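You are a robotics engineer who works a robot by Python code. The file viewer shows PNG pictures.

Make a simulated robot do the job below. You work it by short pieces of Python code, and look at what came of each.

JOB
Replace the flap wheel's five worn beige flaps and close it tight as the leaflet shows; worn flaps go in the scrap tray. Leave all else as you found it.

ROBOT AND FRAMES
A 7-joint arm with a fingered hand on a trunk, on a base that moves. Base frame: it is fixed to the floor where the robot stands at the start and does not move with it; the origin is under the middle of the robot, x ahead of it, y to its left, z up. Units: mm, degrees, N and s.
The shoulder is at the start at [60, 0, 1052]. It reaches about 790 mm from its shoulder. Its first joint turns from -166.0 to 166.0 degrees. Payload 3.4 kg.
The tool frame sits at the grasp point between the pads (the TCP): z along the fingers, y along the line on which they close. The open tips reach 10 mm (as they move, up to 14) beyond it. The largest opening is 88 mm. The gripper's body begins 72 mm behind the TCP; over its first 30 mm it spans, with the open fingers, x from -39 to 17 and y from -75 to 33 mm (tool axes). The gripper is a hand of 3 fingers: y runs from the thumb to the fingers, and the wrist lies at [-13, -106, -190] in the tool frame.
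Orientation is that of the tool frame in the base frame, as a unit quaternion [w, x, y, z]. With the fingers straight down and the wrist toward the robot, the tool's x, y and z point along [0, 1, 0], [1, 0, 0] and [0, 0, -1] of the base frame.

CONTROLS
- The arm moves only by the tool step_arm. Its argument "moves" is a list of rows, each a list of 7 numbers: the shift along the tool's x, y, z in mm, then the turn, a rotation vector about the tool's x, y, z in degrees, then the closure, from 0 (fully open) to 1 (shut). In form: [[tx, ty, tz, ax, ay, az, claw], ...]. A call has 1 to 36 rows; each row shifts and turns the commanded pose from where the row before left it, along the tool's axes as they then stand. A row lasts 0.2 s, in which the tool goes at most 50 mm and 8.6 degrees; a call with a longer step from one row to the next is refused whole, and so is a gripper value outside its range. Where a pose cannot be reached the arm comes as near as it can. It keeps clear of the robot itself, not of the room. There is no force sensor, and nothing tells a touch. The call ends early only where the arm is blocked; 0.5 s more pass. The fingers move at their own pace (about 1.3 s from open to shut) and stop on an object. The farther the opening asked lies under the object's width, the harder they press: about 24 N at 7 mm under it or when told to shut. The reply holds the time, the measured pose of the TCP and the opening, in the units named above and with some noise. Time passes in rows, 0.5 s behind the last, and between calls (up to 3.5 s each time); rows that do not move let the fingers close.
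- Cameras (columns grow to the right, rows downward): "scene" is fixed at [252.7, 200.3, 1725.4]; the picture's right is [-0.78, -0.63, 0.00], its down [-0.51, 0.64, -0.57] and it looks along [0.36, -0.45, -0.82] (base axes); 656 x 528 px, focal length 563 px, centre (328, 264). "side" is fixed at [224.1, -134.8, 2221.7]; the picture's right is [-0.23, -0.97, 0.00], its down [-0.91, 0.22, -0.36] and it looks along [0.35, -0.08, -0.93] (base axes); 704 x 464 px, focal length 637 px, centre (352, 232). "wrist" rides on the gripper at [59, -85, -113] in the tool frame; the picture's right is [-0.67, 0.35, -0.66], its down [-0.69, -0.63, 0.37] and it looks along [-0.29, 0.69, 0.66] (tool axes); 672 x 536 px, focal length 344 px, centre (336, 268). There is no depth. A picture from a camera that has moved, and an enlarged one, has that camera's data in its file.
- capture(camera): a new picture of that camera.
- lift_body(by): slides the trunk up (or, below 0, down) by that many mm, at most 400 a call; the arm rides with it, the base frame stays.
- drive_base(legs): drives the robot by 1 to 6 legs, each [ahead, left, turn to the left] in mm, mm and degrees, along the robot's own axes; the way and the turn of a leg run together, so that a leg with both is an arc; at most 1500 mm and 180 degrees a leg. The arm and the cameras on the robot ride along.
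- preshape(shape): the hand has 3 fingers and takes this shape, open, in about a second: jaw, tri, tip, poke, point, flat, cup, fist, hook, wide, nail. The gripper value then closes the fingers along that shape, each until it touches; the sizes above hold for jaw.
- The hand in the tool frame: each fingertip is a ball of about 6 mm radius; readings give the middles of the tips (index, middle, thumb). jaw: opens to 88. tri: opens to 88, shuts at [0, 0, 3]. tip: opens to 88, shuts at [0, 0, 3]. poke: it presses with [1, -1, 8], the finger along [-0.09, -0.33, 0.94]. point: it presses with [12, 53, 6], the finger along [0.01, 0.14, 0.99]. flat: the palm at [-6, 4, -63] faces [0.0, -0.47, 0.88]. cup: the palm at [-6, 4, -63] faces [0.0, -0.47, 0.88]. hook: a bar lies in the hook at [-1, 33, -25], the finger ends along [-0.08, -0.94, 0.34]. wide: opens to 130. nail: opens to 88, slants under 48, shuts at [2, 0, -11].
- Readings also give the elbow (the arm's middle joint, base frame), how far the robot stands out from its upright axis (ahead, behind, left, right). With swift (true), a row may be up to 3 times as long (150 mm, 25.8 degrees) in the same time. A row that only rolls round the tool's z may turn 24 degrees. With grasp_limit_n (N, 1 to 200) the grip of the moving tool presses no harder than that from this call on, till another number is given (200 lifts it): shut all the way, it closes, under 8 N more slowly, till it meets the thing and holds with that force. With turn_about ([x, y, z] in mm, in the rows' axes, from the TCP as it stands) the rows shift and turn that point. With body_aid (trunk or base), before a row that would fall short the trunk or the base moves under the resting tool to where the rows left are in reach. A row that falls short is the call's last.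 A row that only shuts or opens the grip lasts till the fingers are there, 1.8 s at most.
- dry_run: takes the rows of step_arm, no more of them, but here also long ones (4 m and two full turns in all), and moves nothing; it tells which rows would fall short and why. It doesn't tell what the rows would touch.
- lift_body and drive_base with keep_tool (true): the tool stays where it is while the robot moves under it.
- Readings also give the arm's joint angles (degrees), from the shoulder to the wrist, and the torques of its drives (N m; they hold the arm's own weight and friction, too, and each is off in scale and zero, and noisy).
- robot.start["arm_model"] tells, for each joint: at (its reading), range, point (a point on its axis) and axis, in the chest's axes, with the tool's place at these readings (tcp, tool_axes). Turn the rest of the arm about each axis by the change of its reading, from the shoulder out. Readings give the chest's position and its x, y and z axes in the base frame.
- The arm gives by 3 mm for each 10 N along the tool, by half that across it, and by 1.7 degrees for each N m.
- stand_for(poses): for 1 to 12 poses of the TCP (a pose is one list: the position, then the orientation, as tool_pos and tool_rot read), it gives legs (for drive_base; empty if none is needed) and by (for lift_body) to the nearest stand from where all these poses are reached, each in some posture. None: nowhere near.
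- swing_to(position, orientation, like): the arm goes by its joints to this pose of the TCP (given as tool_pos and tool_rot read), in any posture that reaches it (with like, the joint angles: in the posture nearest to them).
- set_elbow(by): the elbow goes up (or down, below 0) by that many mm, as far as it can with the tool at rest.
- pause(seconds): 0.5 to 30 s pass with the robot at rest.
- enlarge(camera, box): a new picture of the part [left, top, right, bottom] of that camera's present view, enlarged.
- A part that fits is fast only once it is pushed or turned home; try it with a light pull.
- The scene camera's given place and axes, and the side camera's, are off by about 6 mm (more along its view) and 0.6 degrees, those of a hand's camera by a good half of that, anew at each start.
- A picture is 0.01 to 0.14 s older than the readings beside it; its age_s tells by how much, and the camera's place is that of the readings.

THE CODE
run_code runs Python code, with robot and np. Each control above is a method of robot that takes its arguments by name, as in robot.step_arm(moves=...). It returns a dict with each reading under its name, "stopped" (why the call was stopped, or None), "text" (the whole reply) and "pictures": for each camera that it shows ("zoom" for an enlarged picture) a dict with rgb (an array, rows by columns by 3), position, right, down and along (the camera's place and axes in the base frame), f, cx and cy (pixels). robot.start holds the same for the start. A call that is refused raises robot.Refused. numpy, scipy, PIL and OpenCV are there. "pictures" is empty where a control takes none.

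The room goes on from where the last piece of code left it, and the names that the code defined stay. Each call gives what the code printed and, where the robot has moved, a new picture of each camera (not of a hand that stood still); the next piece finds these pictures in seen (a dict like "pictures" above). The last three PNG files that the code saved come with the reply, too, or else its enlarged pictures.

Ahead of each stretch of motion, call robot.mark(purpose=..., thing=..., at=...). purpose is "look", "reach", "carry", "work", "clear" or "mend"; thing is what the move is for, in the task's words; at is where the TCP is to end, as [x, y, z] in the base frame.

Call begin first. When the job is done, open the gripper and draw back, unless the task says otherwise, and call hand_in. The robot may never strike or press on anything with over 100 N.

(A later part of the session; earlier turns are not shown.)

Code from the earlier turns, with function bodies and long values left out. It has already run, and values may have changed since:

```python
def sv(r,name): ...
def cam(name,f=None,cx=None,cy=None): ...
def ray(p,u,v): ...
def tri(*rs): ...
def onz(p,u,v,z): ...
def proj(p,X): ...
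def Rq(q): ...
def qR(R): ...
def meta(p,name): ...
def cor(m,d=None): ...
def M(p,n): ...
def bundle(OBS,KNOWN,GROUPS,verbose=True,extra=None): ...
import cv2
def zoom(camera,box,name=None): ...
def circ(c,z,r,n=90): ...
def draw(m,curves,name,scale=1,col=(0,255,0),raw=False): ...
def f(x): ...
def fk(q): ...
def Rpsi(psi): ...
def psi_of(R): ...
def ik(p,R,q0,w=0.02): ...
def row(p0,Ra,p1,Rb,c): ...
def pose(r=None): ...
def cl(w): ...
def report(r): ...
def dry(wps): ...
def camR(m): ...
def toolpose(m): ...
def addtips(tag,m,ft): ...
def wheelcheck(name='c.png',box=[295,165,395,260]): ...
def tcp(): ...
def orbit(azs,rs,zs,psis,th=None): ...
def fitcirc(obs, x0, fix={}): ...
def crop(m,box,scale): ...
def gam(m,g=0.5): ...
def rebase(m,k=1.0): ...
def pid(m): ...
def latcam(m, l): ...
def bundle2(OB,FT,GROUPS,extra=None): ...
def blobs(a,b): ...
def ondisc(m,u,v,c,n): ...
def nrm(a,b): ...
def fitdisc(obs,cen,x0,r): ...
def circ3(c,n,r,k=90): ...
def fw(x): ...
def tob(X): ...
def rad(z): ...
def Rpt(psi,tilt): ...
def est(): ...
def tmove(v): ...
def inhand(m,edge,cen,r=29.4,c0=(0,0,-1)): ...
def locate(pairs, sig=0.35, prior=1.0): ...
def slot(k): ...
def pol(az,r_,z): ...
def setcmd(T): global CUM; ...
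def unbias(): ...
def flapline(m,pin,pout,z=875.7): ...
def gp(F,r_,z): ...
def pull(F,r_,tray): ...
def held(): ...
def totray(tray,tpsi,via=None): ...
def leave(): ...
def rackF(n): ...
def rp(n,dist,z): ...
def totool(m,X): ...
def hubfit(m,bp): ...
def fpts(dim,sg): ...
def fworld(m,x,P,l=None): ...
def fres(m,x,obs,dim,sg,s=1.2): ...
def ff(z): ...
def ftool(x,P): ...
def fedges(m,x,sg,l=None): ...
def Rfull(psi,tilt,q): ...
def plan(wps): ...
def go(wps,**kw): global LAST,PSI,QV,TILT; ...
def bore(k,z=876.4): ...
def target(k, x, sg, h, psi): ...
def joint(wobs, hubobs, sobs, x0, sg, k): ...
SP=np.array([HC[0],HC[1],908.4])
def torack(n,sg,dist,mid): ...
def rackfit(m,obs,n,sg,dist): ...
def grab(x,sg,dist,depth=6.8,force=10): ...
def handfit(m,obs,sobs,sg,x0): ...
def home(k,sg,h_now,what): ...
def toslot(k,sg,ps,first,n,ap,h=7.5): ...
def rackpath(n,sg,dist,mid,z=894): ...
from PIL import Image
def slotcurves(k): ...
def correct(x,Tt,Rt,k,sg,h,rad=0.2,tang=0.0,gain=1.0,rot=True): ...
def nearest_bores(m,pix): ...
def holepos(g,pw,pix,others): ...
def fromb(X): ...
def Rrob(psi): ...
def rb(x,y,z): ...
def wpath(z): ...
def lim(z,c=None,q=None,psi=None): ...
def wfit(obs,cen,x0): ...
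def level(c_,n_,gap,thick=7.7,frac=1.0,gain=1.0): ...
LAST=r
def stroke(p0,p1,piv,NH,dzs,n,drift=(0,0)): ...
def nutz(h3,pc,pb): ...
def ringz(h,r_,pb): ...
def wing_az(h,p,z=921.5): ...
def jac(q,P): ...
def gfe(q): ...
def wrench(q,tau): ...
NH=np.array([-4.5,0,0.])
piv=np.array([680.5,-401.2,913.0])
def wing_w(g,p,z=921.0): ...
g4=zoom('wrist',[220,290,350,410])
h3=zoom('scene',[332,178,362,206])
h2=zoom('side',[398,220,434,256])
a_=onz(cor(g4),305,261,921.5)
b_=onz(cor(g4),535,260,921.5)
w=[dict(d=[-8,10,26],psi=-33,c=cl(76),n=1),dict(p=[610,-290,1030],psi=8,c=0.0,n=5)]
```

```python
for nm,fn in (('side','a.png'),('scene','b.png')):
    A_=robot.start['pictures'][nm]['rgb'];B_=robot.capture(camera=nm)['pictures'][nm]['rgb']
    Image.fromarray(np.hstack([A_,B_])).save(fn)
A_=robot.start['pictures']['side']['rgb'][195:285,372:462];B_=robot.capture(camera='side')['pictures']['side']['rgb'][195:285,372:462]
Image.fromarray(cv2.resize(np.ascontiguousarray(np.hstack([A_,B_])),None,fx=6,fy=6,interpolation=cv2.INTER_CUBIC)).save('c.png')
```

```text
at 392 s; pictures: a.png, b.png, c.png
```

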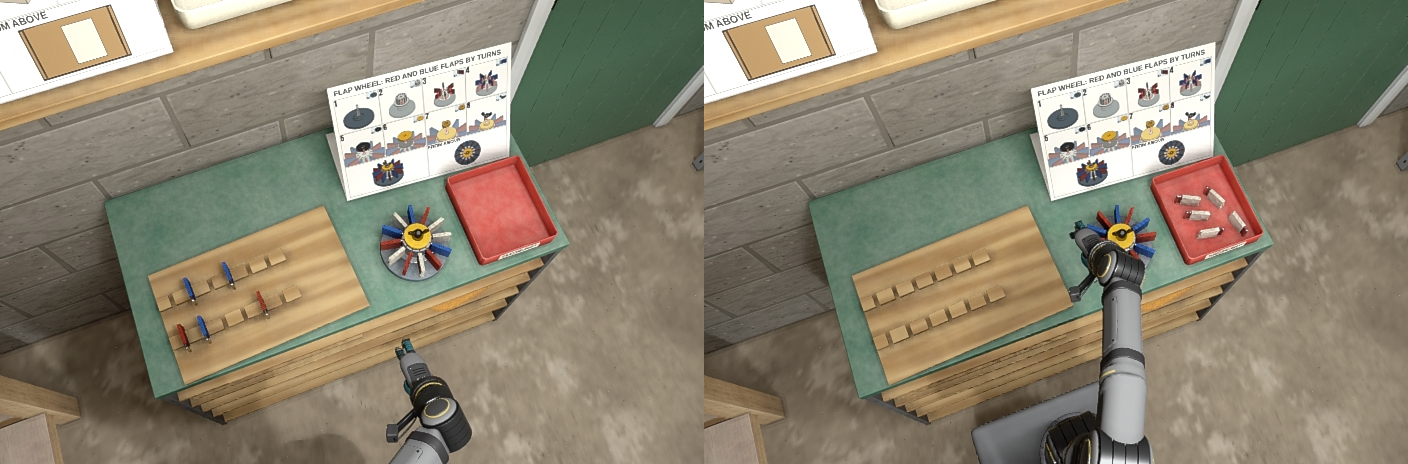

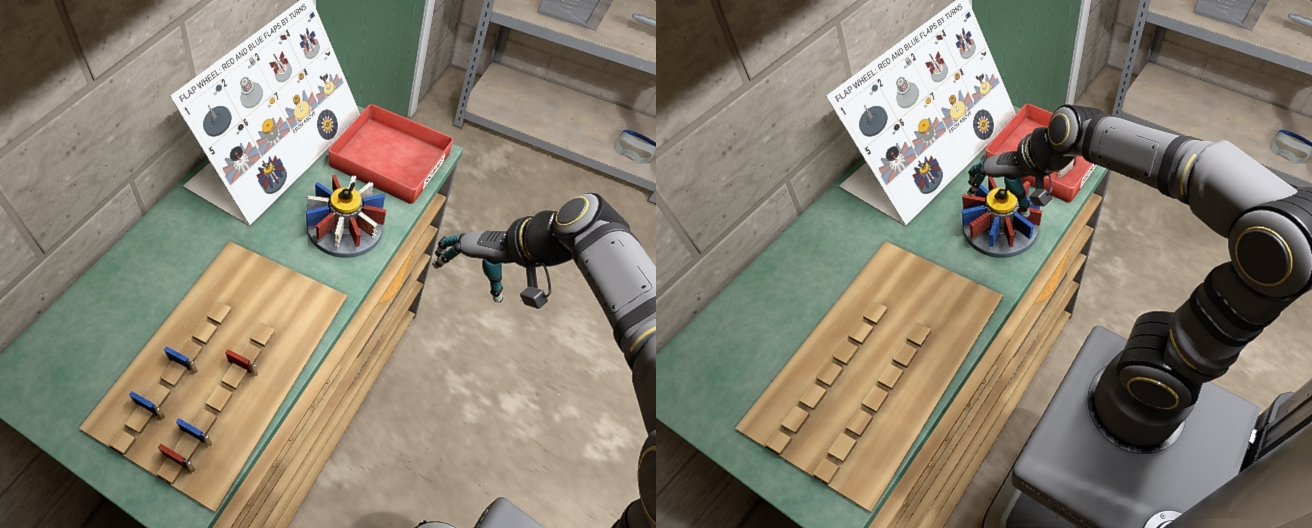

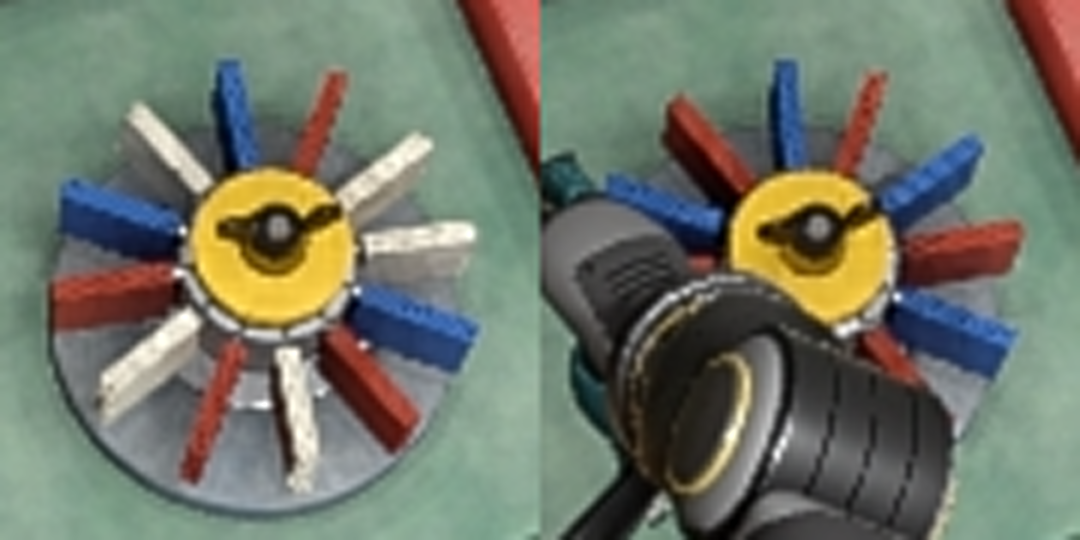

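Request:
hand_in()

```text
Handed in.
```

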